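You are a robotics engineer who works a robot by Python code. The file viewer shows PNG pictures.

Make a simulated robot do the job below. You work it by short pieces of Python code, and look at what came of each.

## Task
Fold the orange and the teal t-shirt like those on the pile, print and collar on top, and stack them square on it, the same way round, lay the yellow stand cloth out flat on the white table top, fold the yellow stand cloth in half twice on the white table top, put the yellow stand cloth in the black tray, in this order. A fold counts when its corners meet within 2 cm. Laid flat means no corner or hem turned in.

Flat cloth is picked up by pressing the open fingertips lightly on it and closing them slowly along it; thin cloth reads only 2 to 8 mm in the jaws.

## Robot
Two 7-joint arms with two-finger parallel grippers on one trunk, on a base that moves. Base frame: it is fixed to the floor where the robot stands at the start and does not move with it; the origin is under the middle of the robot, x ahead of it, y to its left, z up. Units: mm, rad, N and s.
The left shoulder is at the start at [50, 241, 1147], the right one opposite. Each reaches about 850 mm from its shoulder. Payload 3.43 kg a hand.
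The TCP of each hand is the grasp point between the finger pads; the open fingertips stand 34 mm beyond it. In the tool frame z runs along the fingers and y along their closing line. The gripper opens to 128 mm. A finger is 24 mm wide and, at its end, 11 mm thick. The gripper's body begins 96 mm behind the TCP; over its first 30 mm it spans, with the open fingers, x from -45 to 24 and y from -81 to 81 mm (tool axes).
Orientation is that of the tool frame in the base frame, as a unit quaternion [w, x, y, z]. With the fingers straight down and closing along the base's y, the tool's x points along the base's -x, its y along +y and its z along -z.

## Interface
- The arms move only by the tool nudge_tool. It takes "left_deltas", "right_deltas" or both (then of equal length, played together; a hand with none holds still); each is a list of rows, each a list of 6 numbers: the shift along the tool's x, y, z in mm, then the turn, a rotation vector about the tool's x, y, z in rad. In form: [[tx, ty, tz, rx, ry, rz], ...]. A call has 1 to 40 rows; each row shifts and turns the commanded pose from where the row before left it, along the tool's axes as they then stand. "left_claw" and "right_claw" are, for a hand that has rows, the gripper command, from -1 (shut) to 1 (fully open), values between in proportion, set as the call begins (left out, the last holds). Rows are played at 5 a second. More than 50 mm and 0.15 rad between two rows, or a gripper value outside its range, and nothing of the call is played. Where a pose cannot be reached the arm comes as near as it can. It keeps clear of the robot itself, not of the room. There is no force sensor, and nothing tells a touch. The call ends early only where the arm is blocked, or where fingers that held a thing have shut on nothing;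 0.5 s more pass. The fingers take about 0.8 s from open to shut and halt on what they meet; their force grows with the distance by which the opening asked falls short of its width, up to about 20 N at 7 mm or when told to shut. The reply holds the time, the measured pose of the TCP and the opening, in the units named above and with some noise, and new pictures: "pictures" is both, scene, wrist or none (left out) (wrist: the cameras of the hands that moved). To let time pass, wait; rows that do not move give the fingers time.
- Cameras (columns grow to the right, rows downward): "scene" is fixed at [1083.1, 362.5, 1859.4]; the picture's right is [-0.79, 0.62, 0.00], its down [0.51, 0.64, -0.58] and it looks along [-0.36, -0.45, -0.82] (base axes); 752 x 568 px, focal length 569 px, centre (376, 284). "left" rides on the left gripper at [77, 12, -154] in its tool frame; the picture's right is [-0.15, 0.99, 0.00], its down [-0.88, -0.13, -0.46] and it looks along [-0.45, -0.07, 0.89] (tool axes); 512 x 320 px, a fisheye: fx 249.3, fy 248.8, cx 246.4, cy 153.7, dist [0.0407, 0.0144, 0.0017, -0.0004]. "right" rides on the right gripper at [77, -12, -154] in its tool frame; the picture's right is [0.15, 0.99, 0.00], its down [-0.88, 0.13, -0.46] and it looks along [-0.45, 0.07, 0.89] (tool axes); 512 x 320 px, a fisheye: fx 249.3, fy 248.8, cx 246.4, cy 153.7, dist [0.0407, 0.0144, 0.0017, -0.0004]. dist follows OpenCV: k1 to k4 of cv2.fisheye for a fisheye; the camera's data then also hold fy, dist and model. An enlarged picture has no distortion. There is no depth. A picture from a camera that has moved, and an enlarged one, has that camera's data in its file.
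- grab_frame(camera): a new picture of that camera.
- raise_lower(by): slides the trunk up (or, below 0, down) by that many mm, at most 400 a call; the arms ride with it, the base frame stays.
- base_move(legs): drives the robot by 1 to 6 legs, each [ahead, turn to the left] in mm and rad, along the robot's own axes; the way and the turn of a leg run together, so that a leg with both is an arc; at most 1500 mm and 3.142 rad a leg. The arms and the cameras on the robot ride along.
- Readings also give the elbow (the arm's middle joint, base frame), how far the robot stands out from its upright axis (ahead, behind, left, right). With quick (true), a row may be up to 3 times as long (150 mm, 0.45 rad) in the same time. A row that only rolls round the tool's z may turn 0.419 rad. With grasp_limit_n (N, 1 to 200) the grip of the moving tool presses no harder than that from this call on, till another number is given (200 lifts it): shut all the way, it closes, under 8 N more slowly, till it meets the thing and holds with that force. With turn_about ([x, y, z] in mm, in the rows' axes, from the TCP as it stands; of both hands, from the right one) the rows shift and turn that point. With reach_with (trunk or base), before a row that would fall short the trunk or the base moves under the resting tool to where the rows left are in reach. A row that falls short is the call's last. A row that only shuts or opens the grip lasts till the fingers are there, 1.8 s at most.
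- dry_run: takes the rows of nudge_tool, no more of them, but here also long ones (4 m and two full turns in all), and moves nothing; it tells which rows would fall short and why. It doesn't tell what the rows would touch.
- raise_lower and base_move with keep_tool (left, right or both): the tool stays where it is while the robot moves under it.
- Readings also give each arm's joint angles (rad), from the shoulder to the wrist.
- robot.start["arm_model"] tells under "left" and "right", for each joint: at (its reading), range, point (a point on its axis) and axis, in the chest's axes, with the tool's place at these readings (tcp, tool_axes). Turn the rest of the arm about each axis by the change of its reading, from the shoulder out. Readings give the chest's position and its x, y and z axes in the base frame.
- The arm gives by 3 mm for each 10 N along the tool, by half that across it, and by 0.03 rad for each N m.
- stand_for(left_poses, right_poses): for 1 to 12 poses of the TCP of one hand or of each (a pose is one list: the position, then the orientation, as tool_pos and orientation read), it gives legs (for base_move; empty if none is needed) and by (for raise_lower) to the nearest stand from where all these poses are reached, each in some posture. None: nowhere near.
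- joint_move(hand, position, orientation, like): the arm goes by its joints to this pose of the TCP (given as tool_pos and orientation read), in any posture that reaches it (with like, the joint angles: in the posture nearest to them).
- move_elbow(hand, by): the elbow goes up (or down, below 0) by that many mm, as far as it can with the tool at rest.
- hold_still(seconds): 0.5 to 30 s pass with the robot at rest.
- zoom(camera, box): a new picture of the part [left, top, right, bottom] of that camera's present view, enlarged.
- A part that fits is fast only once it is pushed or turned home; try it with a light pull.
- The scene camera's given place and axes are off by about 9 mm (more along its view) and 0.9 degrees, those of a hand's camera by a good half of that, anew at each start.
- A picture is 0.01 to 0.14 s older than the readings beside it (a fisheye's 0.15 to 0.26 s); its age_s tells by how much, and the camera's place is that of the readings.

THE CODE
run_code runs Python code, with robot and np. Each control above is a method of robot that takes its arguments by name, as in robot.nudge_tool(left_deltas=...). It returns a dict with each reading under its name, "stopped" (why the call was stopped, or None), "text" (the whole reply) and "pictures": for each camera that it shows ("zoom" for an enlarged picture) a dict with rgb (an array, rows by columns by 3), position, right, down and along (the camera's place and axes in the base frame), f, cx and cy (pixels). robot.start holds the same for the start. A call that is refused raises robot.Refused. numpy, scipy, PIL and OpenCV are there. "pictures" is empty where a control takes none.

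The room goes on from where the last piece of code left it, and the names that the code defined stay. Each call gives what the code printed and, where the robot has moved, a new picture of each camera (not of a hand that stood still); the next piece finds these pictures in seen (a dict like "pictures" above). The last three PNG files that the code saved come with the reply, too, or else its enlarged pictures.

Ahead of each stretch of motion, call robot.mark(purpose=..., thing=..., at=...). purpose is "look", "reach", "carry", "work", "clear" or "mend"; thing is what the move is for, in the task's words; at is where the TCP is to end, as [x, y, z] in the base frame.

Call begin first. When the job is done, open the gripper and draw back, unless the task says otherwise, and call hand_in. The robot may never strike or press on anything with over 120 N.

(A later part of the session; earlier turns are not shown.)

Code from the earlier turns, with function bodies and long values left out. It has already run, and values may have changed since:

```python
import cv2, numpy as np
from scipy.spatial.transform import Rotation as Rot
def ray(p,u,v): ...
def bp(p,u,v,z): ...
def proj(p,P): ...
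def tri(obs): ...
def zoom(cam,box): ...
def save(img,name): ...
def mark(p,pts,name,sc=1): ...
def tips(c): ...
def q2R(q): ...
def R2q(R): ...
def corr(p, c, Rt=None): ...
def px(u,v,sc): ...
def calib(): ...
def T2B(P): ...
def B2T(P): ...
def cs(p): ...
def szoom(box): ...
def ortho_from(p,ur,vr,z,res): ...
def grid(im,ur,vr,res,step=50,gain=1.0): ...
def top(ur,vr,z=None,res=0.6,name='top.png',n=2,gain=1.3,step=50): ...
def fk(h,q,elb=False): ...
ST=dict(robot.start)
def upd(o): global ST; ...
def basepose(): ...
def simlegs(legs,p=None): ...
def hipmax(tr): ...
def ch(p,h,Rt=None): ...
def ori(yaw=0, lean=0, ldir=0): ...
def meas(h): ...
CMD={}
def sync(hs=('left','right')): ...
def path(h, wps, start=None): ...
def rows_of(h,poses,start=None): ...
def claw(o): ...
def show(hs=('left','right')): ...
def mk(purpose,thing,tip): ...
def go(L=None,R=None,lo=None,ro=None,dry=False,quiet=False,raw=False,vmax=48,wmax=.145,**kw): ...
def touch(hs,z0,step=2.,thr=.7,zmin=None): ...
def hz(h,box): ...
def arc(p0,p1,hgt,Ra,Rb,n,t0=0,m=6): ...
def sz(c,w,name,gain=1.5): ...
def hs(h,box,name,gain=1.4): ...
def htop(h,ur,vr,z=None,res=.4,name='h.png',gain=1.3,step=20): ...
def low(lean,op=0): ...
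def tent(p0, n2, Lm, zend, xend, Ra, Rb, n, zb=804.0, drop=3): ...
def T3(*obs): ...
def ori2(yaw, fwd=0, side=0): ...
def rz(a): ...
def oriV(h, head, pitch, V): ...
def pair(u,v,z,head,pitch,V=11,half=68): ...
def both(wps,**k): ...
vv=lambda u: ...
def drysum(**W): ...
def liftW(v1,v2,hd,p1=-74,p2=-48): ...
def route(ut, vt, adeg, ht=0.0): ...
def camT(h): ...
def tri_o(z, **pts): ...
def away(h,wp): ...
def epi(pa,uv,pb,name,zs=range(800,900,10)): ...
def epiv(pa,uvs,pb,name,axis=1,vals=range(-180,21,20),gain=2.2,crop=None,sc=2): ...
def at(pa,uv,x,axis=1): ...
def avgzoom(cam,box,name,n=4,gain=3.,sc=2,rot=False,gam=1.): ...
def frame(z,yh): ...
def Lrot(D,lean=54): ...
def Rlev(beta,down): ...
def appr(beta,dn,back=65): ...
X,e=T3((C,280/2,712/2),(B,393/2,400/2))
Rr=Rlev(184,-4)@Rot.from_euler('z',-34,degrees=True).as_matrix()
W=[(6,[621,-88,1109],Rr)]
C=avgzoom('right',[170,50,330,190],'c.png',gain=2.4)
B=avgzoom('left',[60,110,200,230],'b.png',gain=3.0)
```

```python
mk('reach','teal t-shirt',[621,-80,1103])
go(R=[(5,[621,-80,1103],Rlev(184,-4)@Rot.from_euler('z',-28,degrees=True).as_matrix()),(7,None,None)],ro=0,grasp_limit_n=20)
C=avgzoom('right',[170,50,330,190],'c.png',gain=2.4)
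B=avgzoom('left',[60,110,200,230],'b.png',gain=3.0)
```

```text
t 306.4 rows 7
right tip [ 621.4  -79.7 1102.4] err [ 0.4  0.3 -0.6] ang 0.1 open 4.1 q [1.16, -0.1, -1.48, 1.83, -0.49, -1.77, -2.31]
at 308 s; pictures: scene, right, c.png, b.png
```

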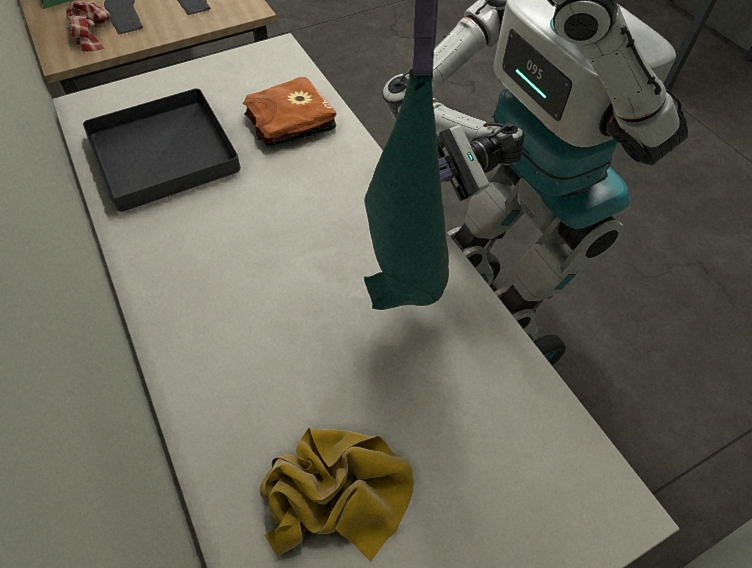

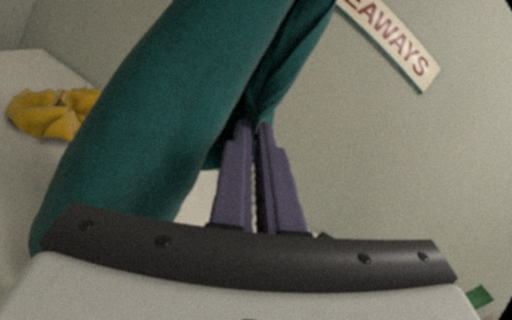

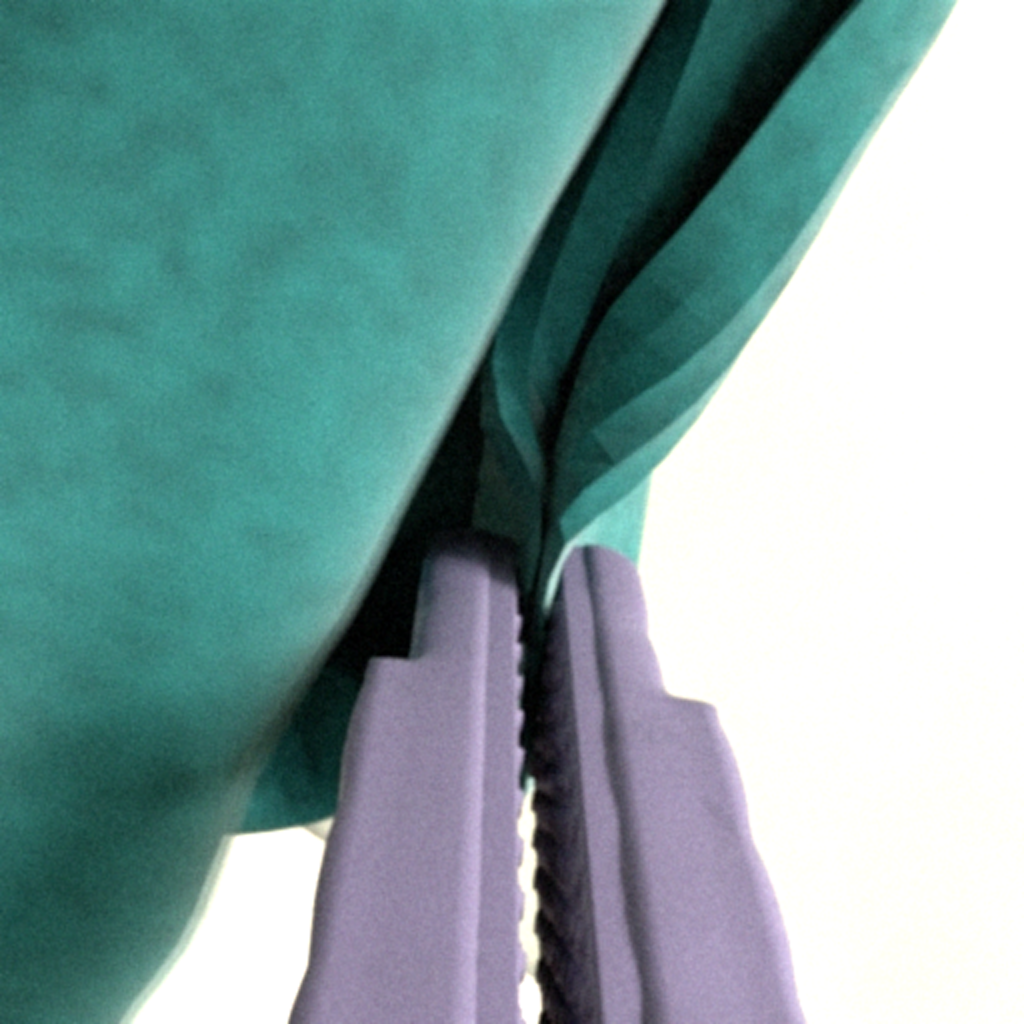

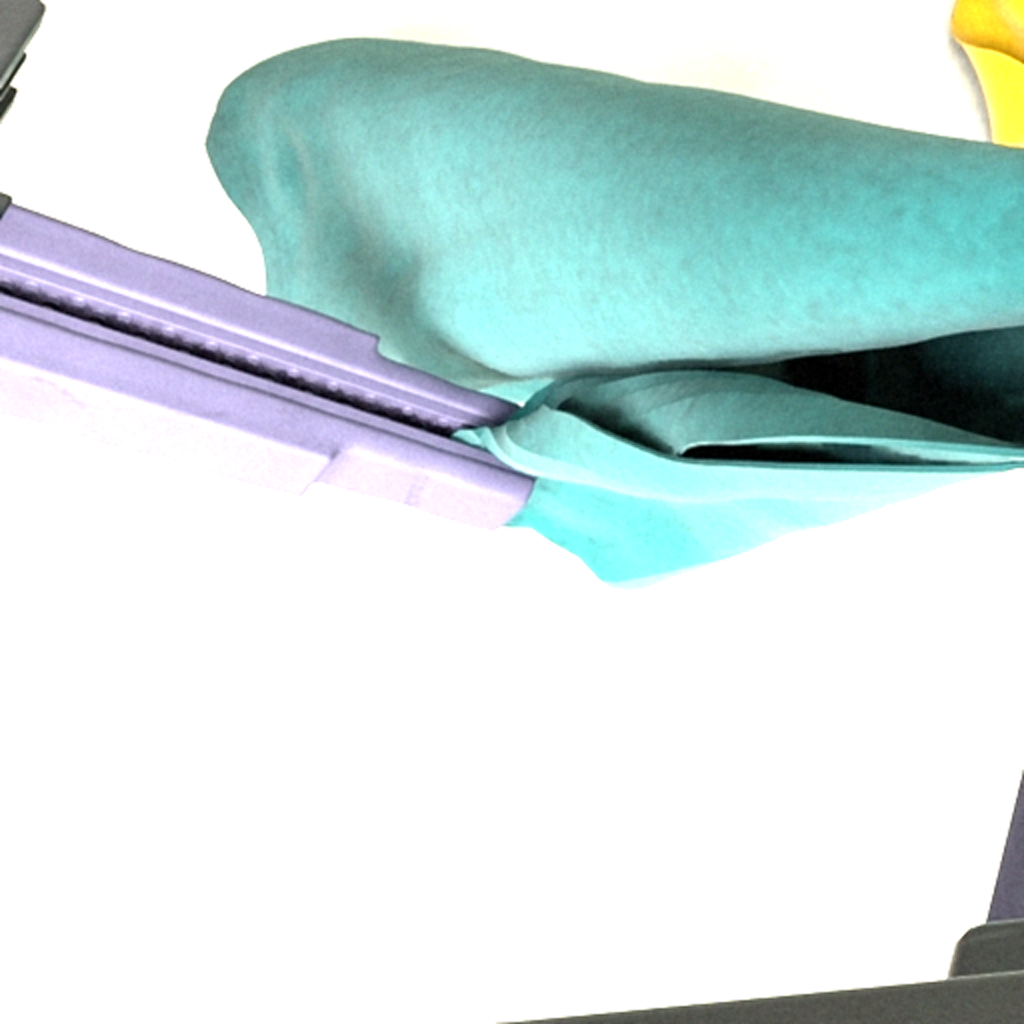

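```python
RRf=oriV('right',0,-45,15)
Lw=[(9,[635,-35,1358],ori(272,48,200)),(17,[640,-48,1345],ori(222,47,175)),(24,[640,-55,1340],ori(175,46,165))]
def off(a,r): return np.array([0,-r*np.sin(np.radians(a)),-r*np.cos(np.radians(a))])
R0_=CMD['right'][1];rv=Rot.from_matrix(R0_.T@RRf).as_rotvec();Rf=lambda a:R0_@Rot.from_rotvec(rv*a).as_matrix()
Rw=[(9,np.array(Lw[0][1])+off(38,265),Rf(.33)),(17,np.array(Lw[1][1])+off(68,268),Rf(.7)),(24,np.array(Lw[2][1])+off(90,275),RRf)]
print(drysum(L=Lw,R=Rw))
```

```text
right hand would fall short: row 17, 18, 19, 20, 21, 22, 23, 24 (row 17: joint 7 at its end ; short by 6.0 mm and 0.035 rad
at 308 s; pictures: scene
```

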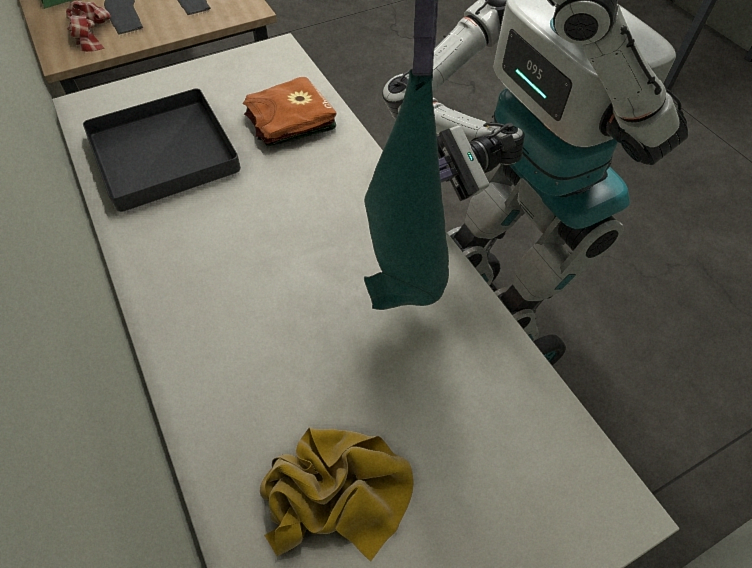

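```python
print(np.round(robot.start['arm_model']['right']['range'],2), B2T(ST['right_elbow']),ST['trunk travel left (down, up)'])
def spreadW(RRf,fr=(.33,.7)):
    rv=Rot.from_matrix(R0_.T@RRf).as_rotvec();Rf=lambda a:R0_@Rot.from_rotvec(rv*a).as_matrix()
    return [(9,np.array(Lw[0][1])+off(38,265),Rf(fr[0])),(17,np.array(Lw[1][1])+off(68,268),Rf(fr[1])),(24,np.array(Lw[2][1])+off(90,275),RRf)]
for hd,p,V in ((0,-45,35),(0,-25,35),(0,-60,35),(0,-60,15),(-15,-45,25),(15,-45,25),(0,-45,50)):
    print(hd,p,V,drysum(L=Lw,R=spreadW(oriV('right',hd,p,V)))[:160])
```

```text
[[-1.1  3. ]
 [-0.4  2.6]
 [-2.6  2.6]
 [ 0.   2.5]
 [-2.9  2.9]
 [-2.   2. ]
 [-3.   3. ]] [ 418.5 -385.  1023. ] [-314.0, 87.0]
0 -45 35 right hand would fall short: row 17, 18, 19, 20, 21, 22, 23, 24 (row 17: joint 1, 3, 7 at its end ; short by 13.0 mm and 0.052 rad
0 -25 35 right hand would fall short: row 15, 16, 17, 18, 19, 20, 21, 22, 23, 24 (row 15: joint 7 at its end ; short by 16.0 mm and 0.052 rad
0 -60 35 right hand would fall short: row 19, 20, 21, 22, 23, 24 (row 19: joint 1, 3, 7 at its end ; short by 17.0 mm and 0.052 rad
0 -60 15 right hand would fall short: row 19, 20, 21, 22, 23, 24 (row 19: joint 1, 7 at its end ; short by 7.0 mm and 0.017 rad
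-15 -45 25 right hand would fall short: row 18, 19, 20, 21, 22, 23, 24 (row 18: joint 7 at its end ; short by 5.0 mm and 0.017 rad
15 -45 25 right hand would fall short: row 16, 17, 18, 19, 20, 21, 22, 23, 24 (row 16: joint 3, 7 at its end ; short by 11.0 mm and 0.035 rad
0 -45 50 right hand would fall short: row 17, 18, 19, 20, 21, 22, 23, 24 (row 17: joint 3, 7 at its end ; short by 16.0 mm and 0.052 rad
at 308 s; pictures: scene
```

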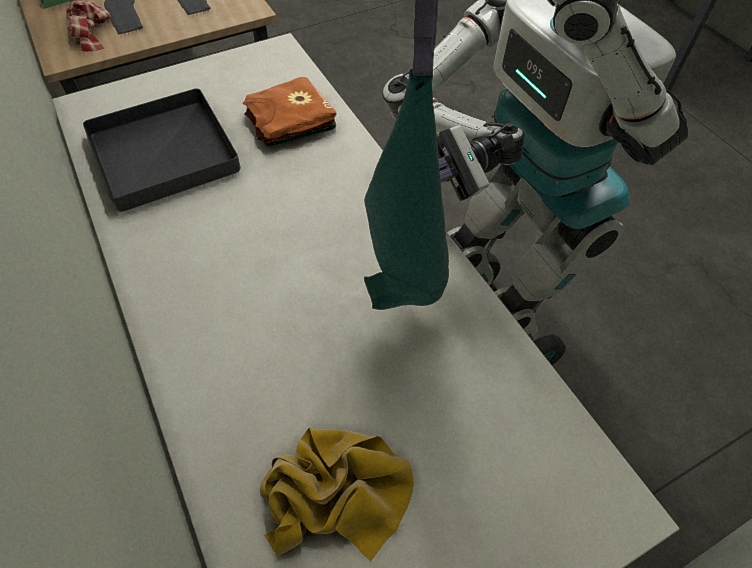

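```python
def Rroll(b,d,r): return Rlev(b,d)@Rot.from_euler('z',r,degrees=True).as_matrix()
for m1,m2 in (((225,-10,-25),(240,10,-35)),((220,-15,-25),(235,0,-40)),((230,-20,-20),(245,5,-30)),((215,0,-25),(235,20,-40))):
  for fin in ((0,-45,30),(0,-55,25)):
    Rw=[(9,np.array(Lw[0][1])+off(42,268),Rroll(*m1)),(17,np.array(Lw[1][1])+off(72,270),Rroll(*m2)),(24,np.array(Lw[2][1])+off(90,275),oriV('right',*fin))]
    print(m1,m2,fin,drysum(L=Lw,R=Rw)[:160])
```

```text
(225, -10, -25) (240, 10, -35) (0, -45, 30) every row is in reach
(225, -10, -25) (240, 10, -35) (0, -55, 25) every row is in reach
(220, -15, -25) (235, 0, -40) (0, -45, 30) every row is in reach
(220, -15, -25) (235, 0, -40) (0, -55, 25) every row is in reach
(230, -20, -20) (245, 5, -30) (0, -45, 30) every row is in reach
(230, -20, -20) (245, 5, -30) (0, -55, 25) every row is in reach
(215, 0, -25) (235, 20, -40) (0, -45, 30) every row is in reach
(215, 0, -25) (235, 20, -40) (0, -55, 25) every row is in reach
at 308 s; pictures: scene
```

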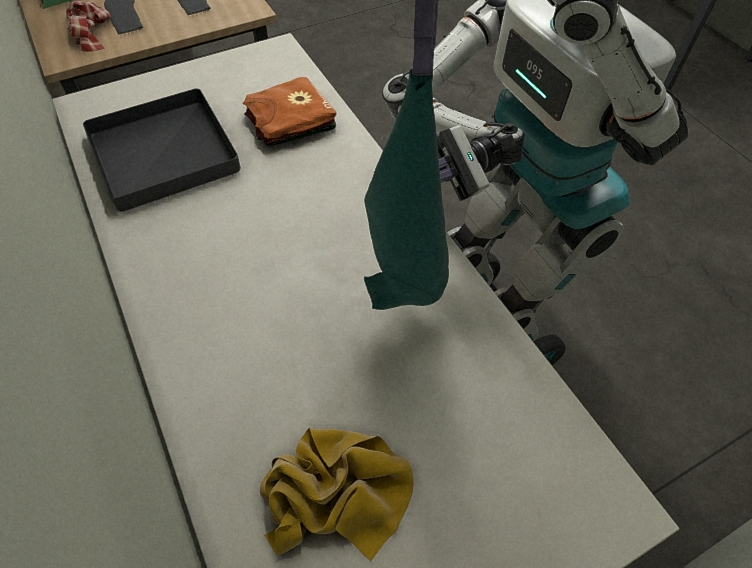

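```python
Rw=[(9,np.array(Lw[0][1])+off(42,268),Rroll(215,0,-25)),(17,np.array(Lw[1][1])+off(72,270),Rroll(235,20,-40)),(24,np.array(Lw[2][1])+off(90,275),oriV('right',0,-48,25))]
mk('work','teal t-shirt',Rw[-1][1])
go(L=Lw,R=Rw)
upd(robot.hold_still(seconds=1.0))
A=sz([640,-190,1120],400,'a.png',2.6)
C=hs('right',[0,0,512,320],'c.png',2.2)
B=hs('left',[0,0,512,320],'b.png',2.4)
```

```text
t 314.3 rows 24
left tip [ 639.7  -55.8 1341.3] err [-0.3 -0.8  1.3] ang 2.4 open 2.0 q [2.56, 0.59, -1.73, 1.4, -1.26, 1.4, 0.77]
right tip [ 641.2 -330.3 1339.8] err [ 1.2 -0.3 -0.2] ang 0.3 open 4.1 q [2.69, 0.68, -2.0, 1.45, -0.93, 1.09, -1.03]
at 316 s; pictures: scene, right, left, a.png, c.png, b.png
```

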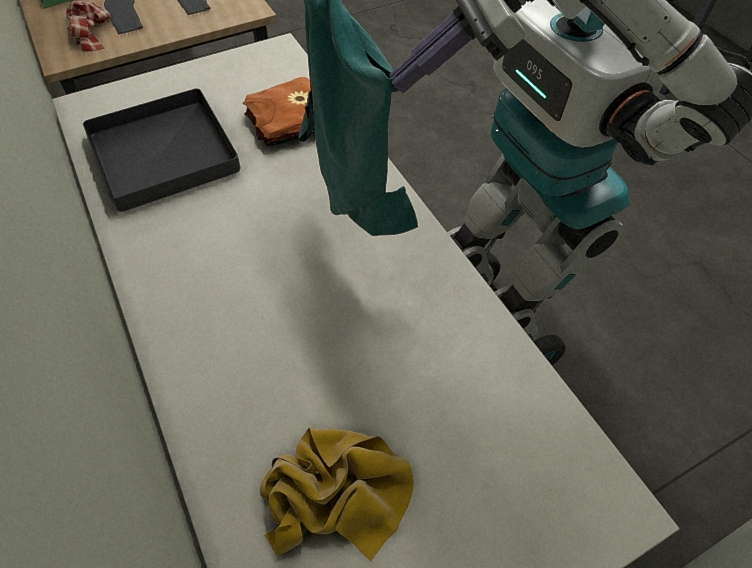

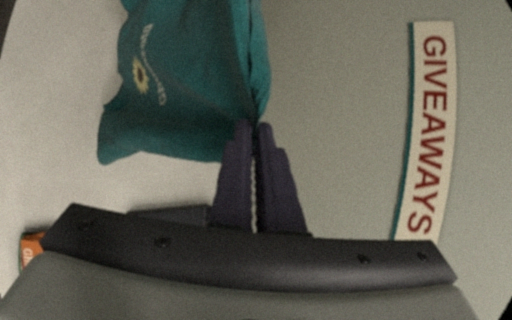

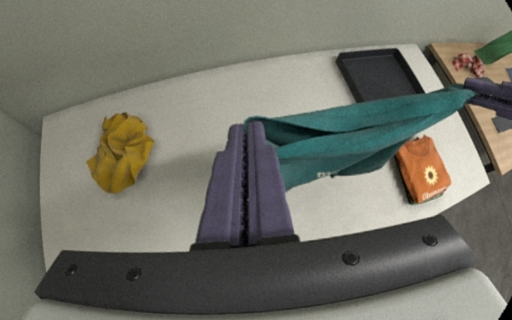

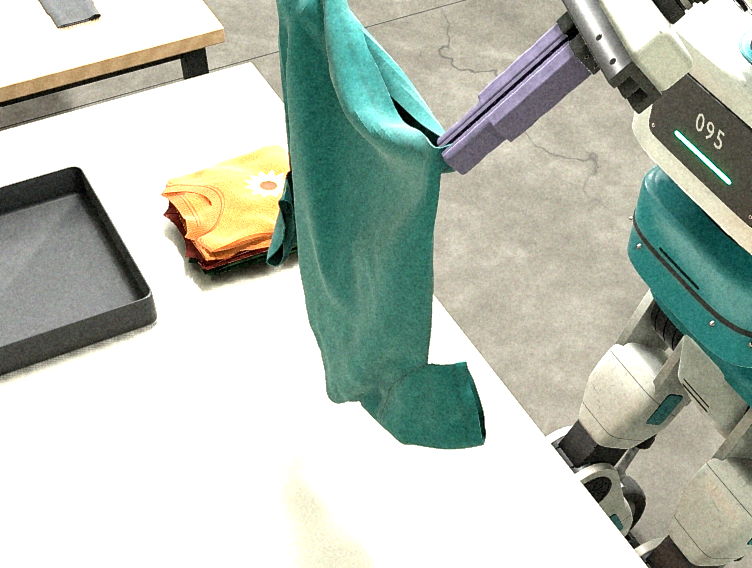

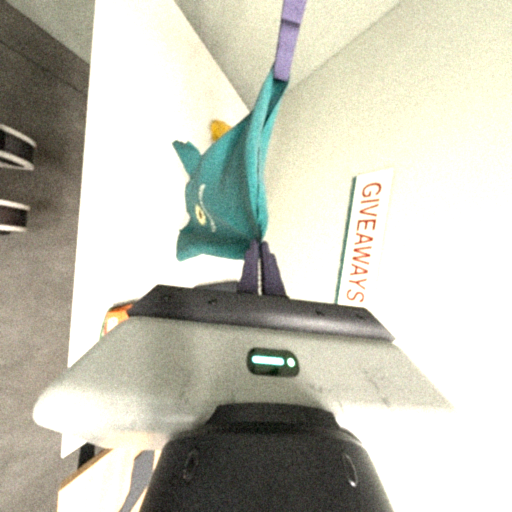

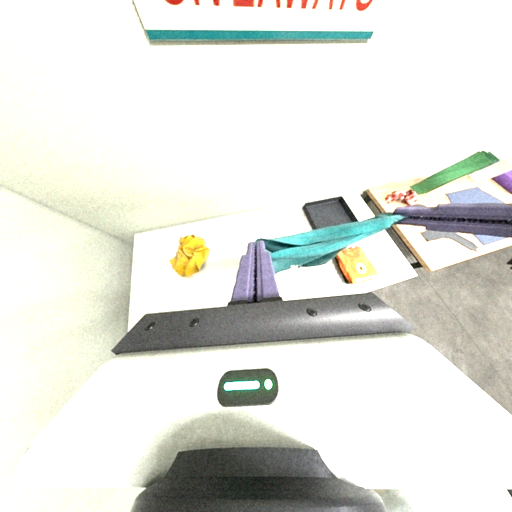

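```python
B=avgzoom('left',[235,60,500,210],'b.png',gain=2.2)
C=avgzoom('right',[80,0,290,180],'c.png',gain=3.0)
A=avgzoom('scene',[280,0,440,120],'a.png',gain=3.0,sc=1)
```

```text
at 317 s; pictures: b.png, c.png, a.png
```

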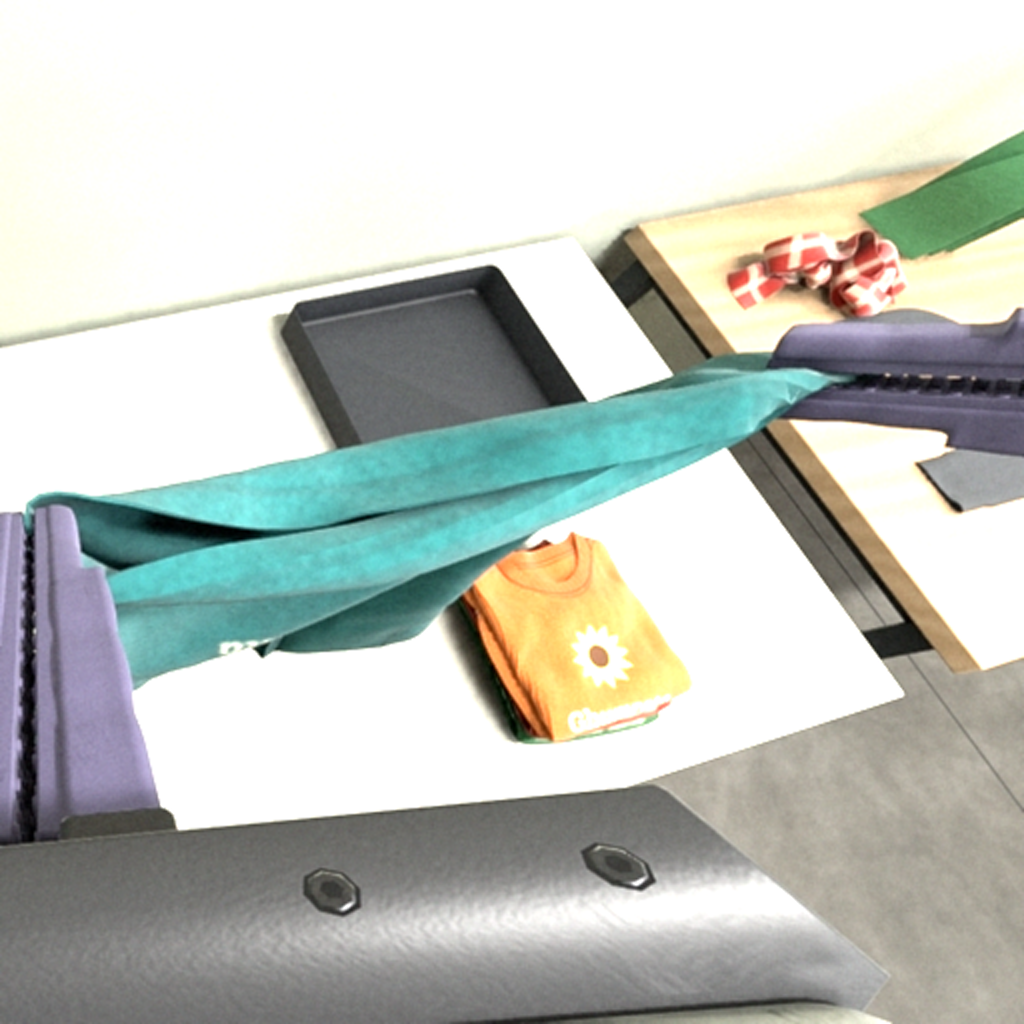

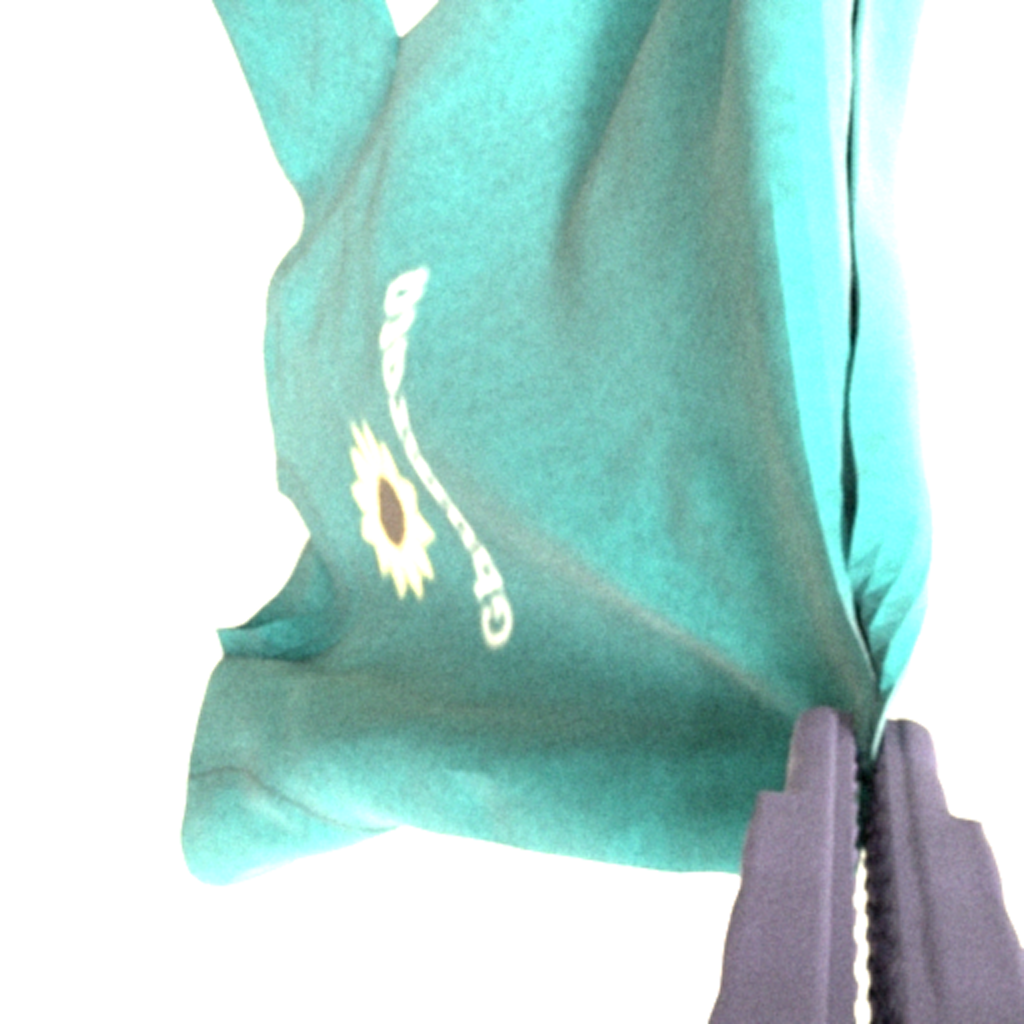

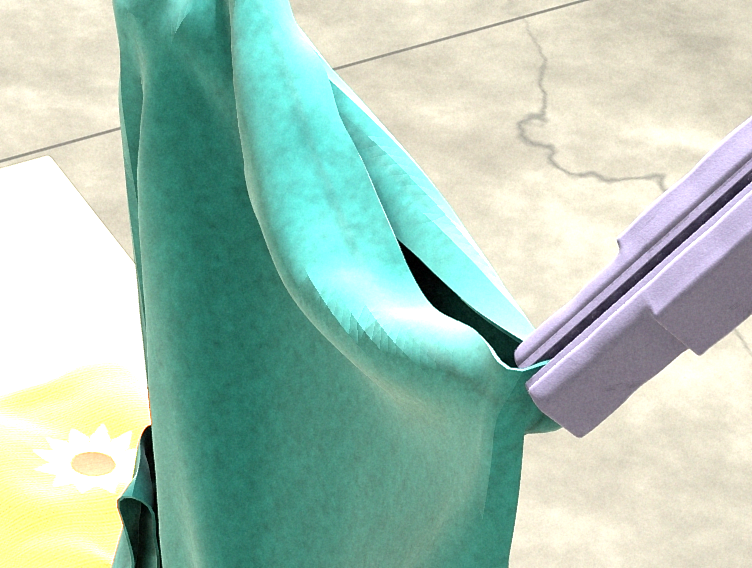

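```python
mk('carry','teal t-shirt',[765,-330,1340])
o=upd(robot.base_move(legs=[[126,0.0148]]));print(basepose(),o['stopped']);sync(['left','right']);show()
vc=basepose()[1]
def layW(hw=144):
    P=[(9,1015,1305,-66,10),(13,1010,1268,-66,10),(18,925,1222,-58,8),(24,795,1100,-45,3),(31,615,920,-25,-8),(36,525,838,-14,-14),(39,495,815,-10,-15)]
    L=[(t,[u,vc+hw,z],ori2(178,p,V)) for t,u,z,p,V in P]
    R=[(t,[u,vc-hw+2,z],oriV('right',0,p,V)) for t,u,z,p,V in P]
    return dict(L=L,R=R)
print(drysum(**layW()))
```

```text
(np.float64(218.5196091848688), np.float64(-192.66701949657136), np.float64(-0.0008368528876023518)) None
left tip [ 769.7  -49.3 1338.6] err [0. 0. 0.] ang 0.0 open 2.0 q [2.56, 0.59, -1.73, 1.4, -1.26, 1.4, 0.77]
right tip [ 775.3 -322.5 1337.2] err [0. 0. 0.] ang 0.0 open 4.1 q [2.68, 0.68, -2.0, 1.44, -0.92, 1.09, -1.03]
every row is in reach
at 318 s; pictures: scene, right, left
```

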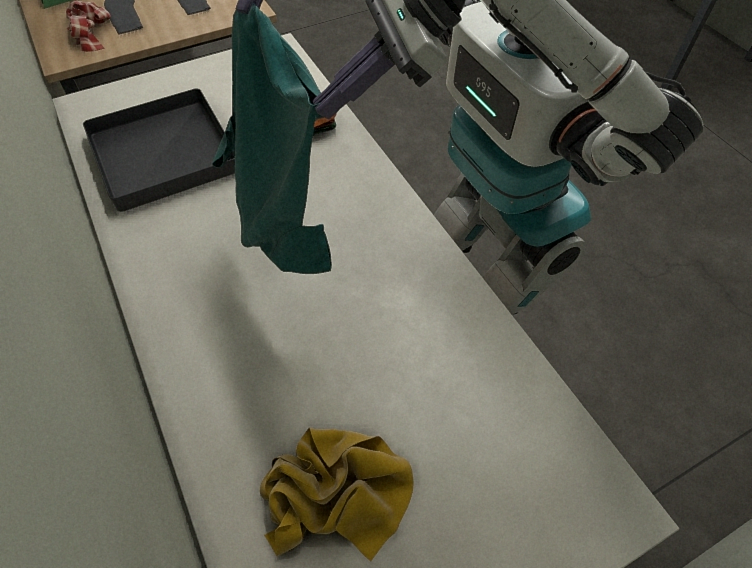

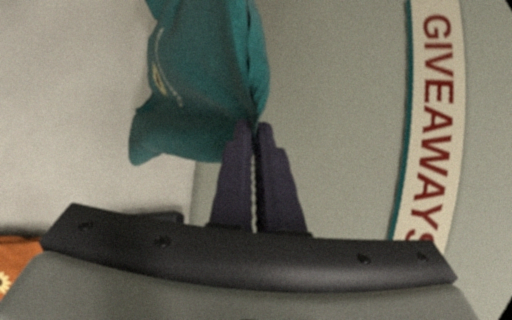

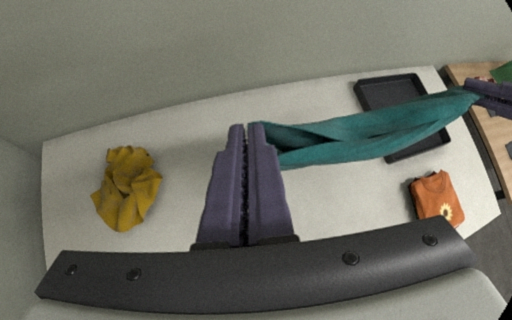

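```python
W=layW()
mk('work','teal t-shirt',[495,-336,815])
go(L=W['L'][:4],R=W['R'][:4])
A=sz([900,-190,900],330,'a.png',2.6)
```

```text
t 323.7 rows 24
left tip [ 790.9  -49.3 1101.8] err [-4.1 -0.6  1.8] ang 0.2 open 2.0 q [2.38, 0.64, -2.04, 1.95, -1.72, 1.1, 1.31]
right tip [ 791.7 -334.8 1101.7] err [-3.3 -0.1  1.7] ang 0.4 open 4.1 q [2.5, 0.61, -2.19, 1.96, -1.66, 0.98, -0.23]
at 324 s; pictures: scene, right, left, a.png
```

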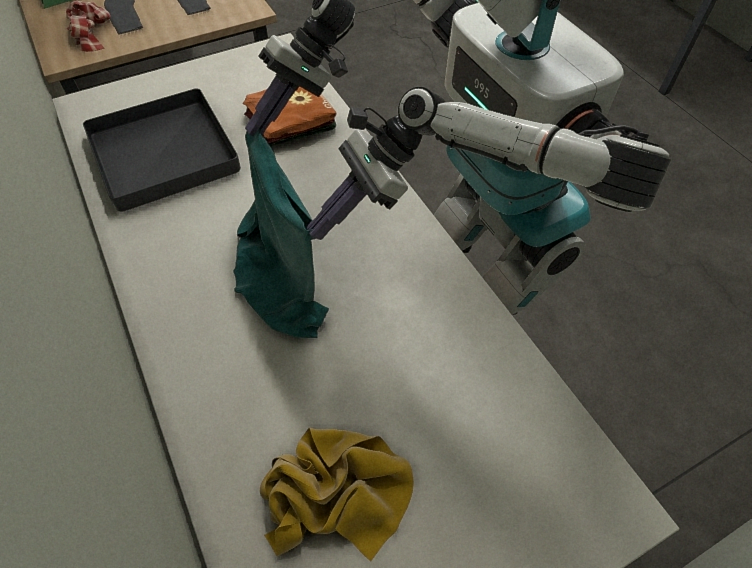

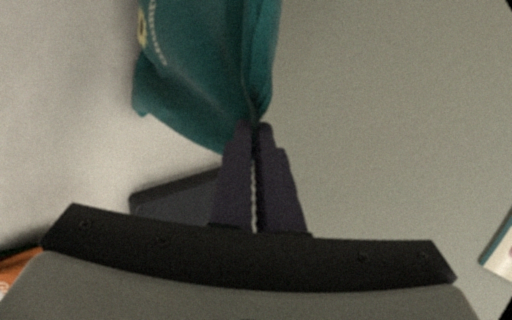

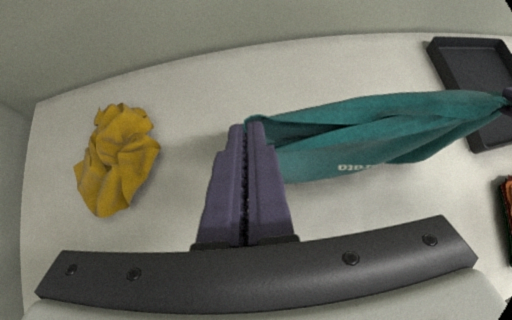

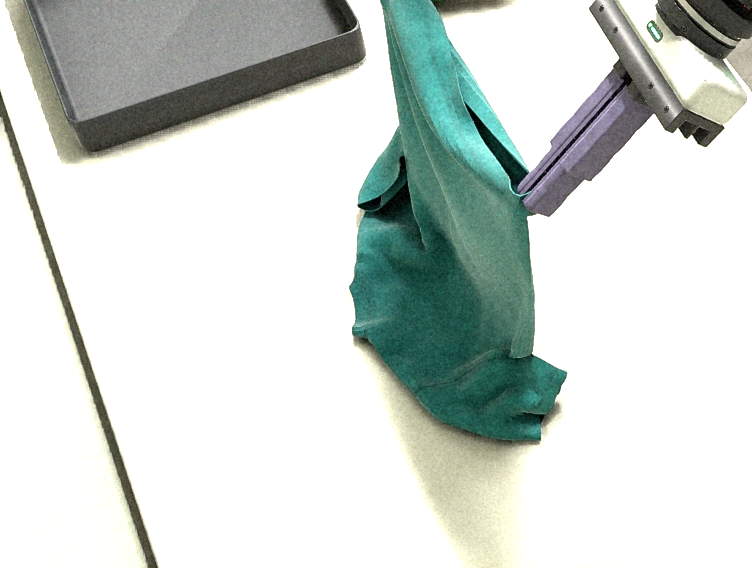

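```python
W=layW(147)
sh=lambda w:[(t-24,p,Q) for t,p,Q in w[4:]]
go(L=sh(W['L']),R=sh(W['R']))
top([420,1080],[-520,140],name='a.png',gain=2.2,res=.8)
```

```text
t 327.7 rows 15
left tip [492.3 -45.9 816.8] err [-2.7 -0.2  1.8] ang 0.5 open 2.0 q [1.98, 0.21, -2.19, 2.42, -1.7, 1.24, 2.09]
right tip [ 492.6 -336.6  816.3] err [-2.4  1.   1.3] ang 0.1 open 4.1 q [2.1, 0.12, -2.27, 2.42, -1.66, 1.09, 0.59]
at 328 s; pictures: scene, right, left, a.png
```

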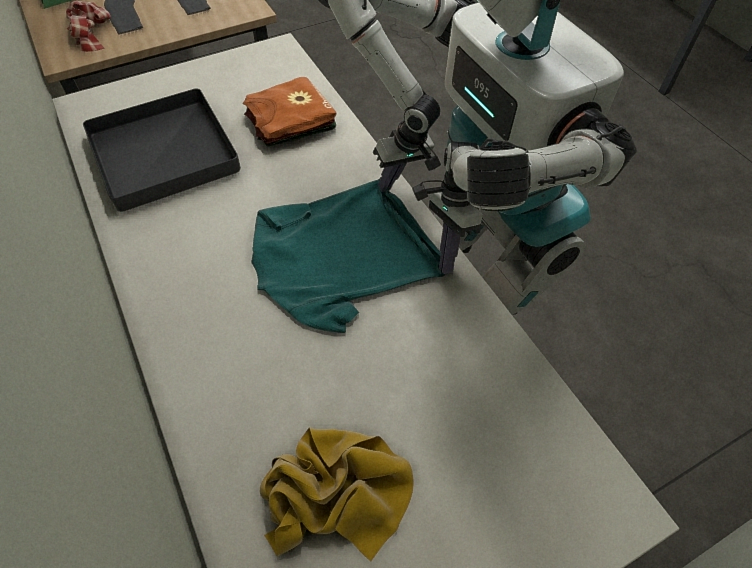

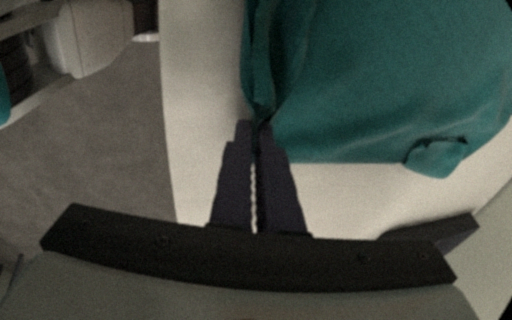

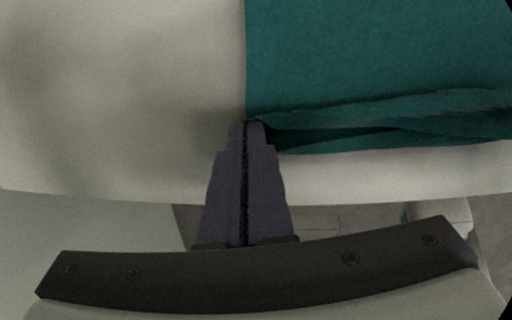

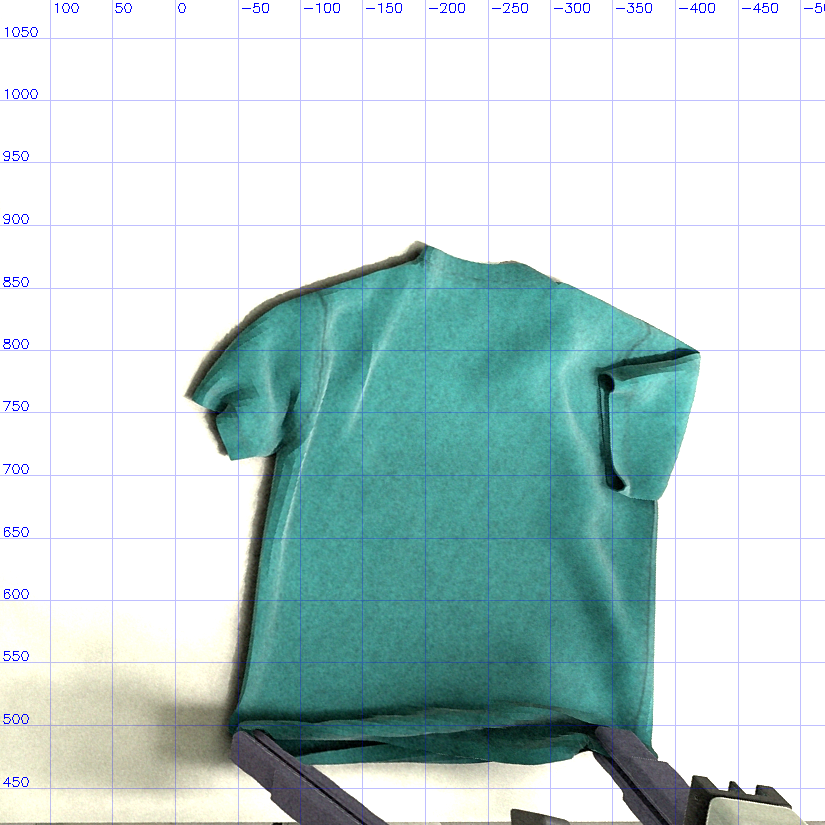

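```python
C=avgzoom('right',[190,0,390,190],'c.png',gain=3.0)
B=avgzoom('left',[220,30,510,200],'b.png',gain=3.0)
A=avgzoom('scene',[350,160,470,300],'a.png',gain=3.2,sc=1.5)
```

```text
at 328 s; pictures: c.png, b.png, a.png
```

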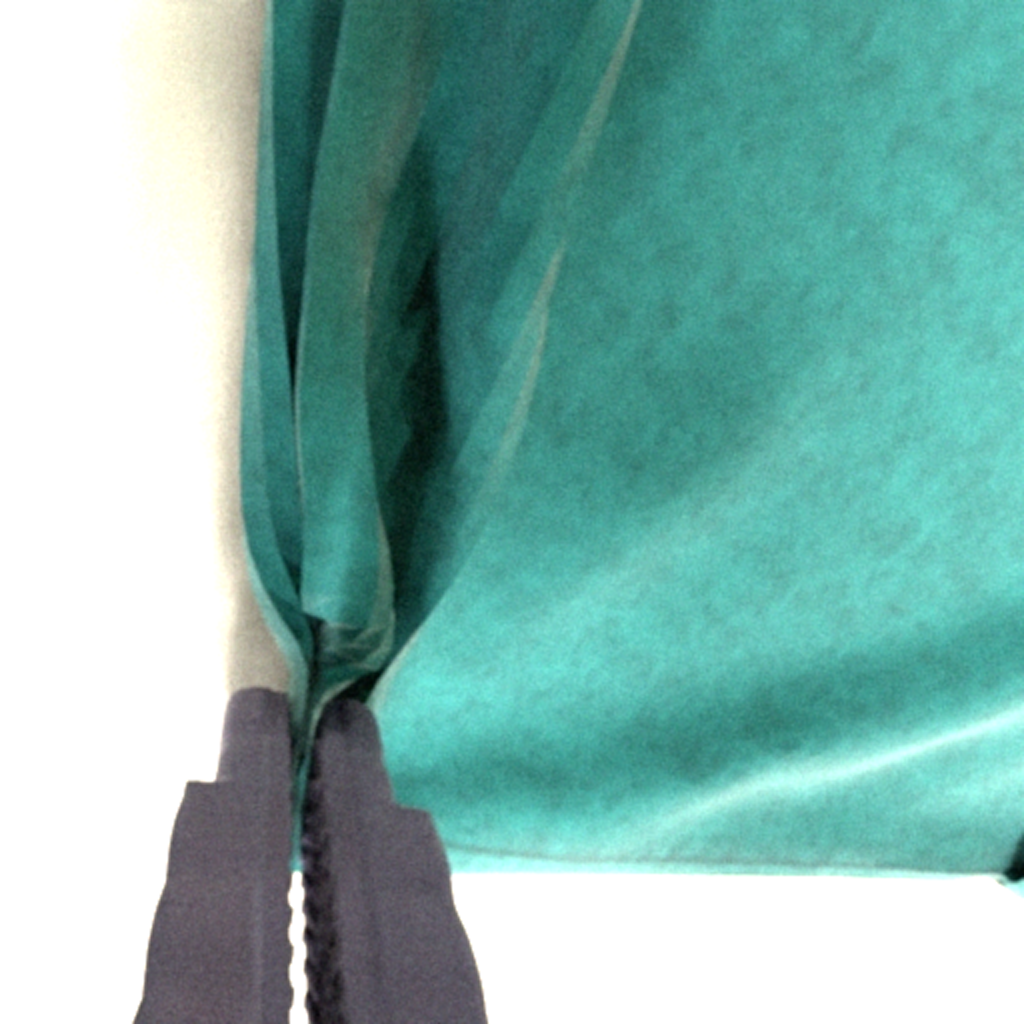

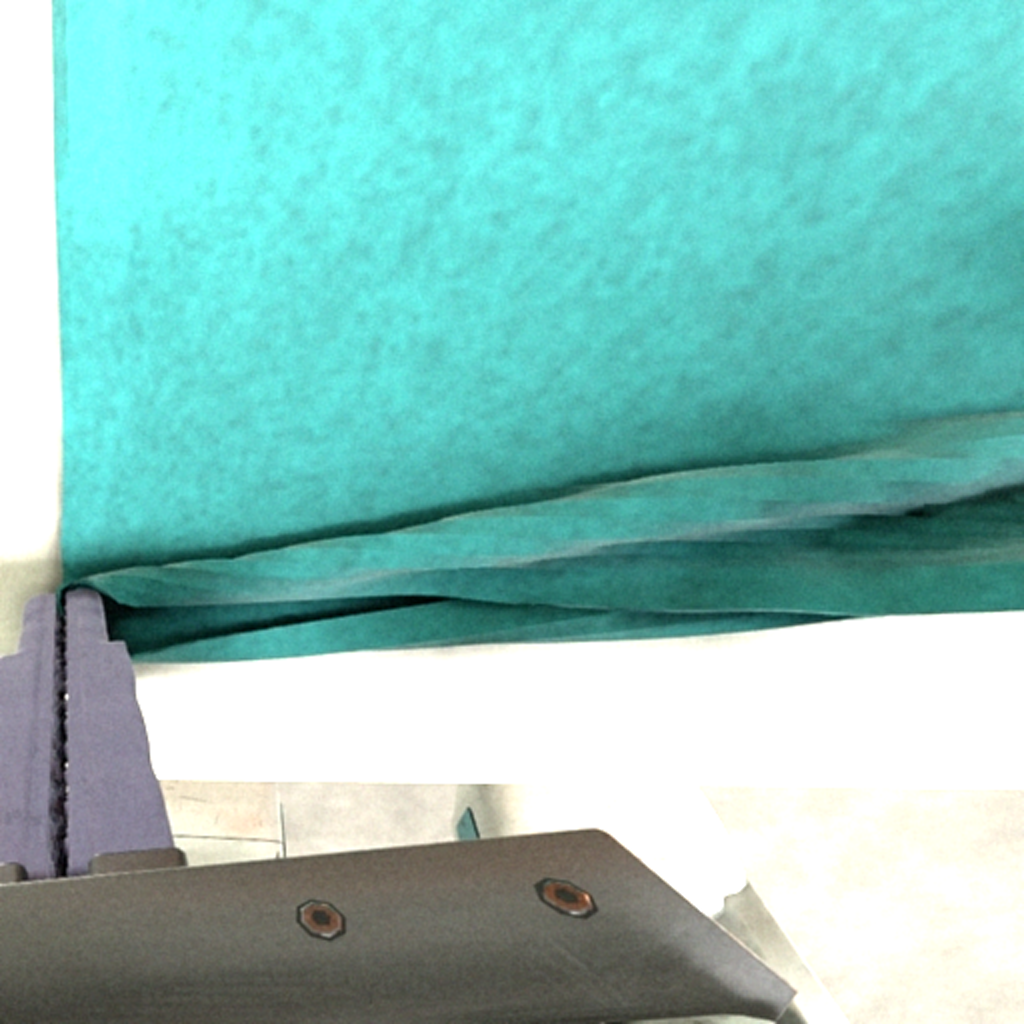

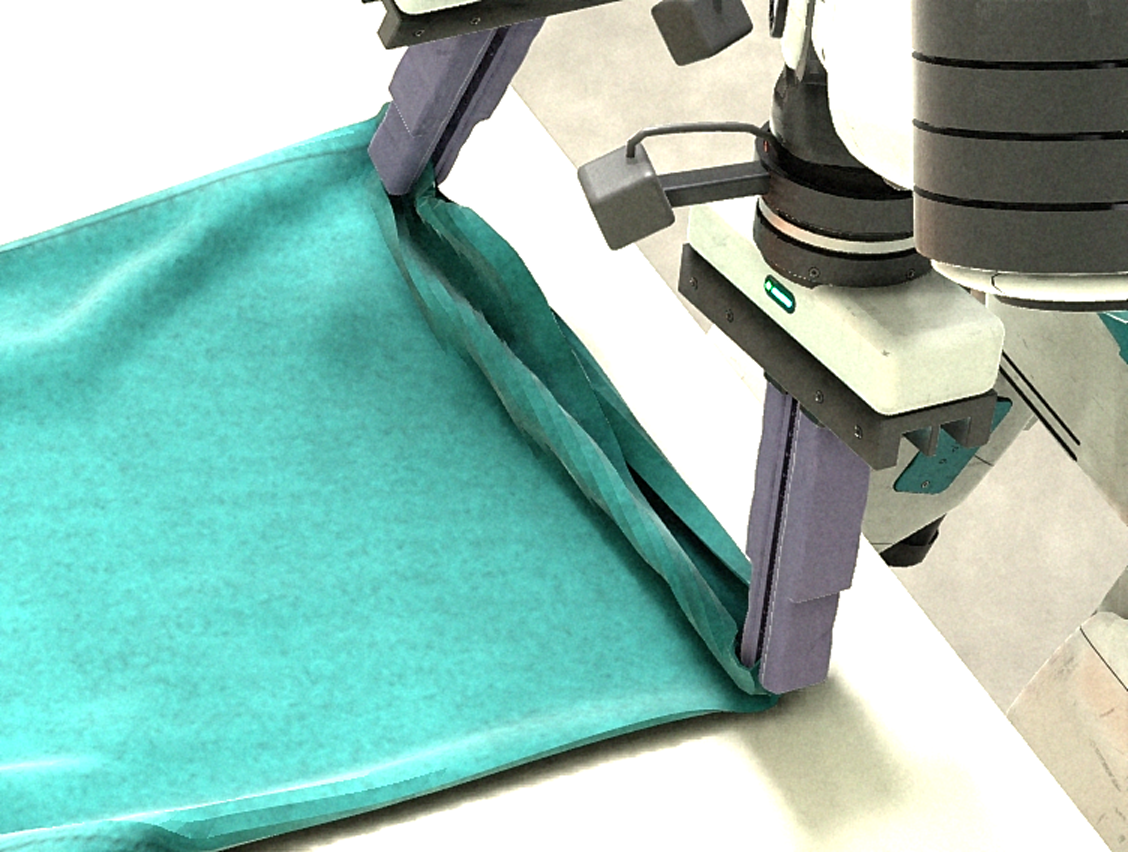

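```python
Lw=[(6,[478,-42,826],ori2(178,-8,-15))];Rw=[(6,[478,-358,830],oriV('right',0,-8,-18))]
print(drysum(L=Lw,R=Rw))
mk('work','teal t-shirt',[478,-358,830])
go(L=Lw,R=Rw)
A=avgzoom('scene',[350,160,470,300],'a.png',gain=3.2,sc=1.5)
C=avgzoom('right',[190,0,390,190],'c.png',gain=3.0)
B=avgzoom('left',[220,30,510,200],'b.png',gain=3.0)
```

```text
every row is in reach
t 329.4 rows 6
left tip [475.5 -43.7 827.4] err [-2.5 -1.7  1.4] ang 0.5 open 2.0 q [2.0, 0.24, -2.15, 2.46, -1.64, 1.24, 2.08]
right tip [ 476.4 -355.8  831. ] err [-1.6  2.2  1. ] ang 0.7 open 4.1 q [2.13, 0.16, -2.25, 2.47, -1.58, 1.12, 0.56]
at 329 s; pictures: scene, right, left, a.png, c.png, b.png
```

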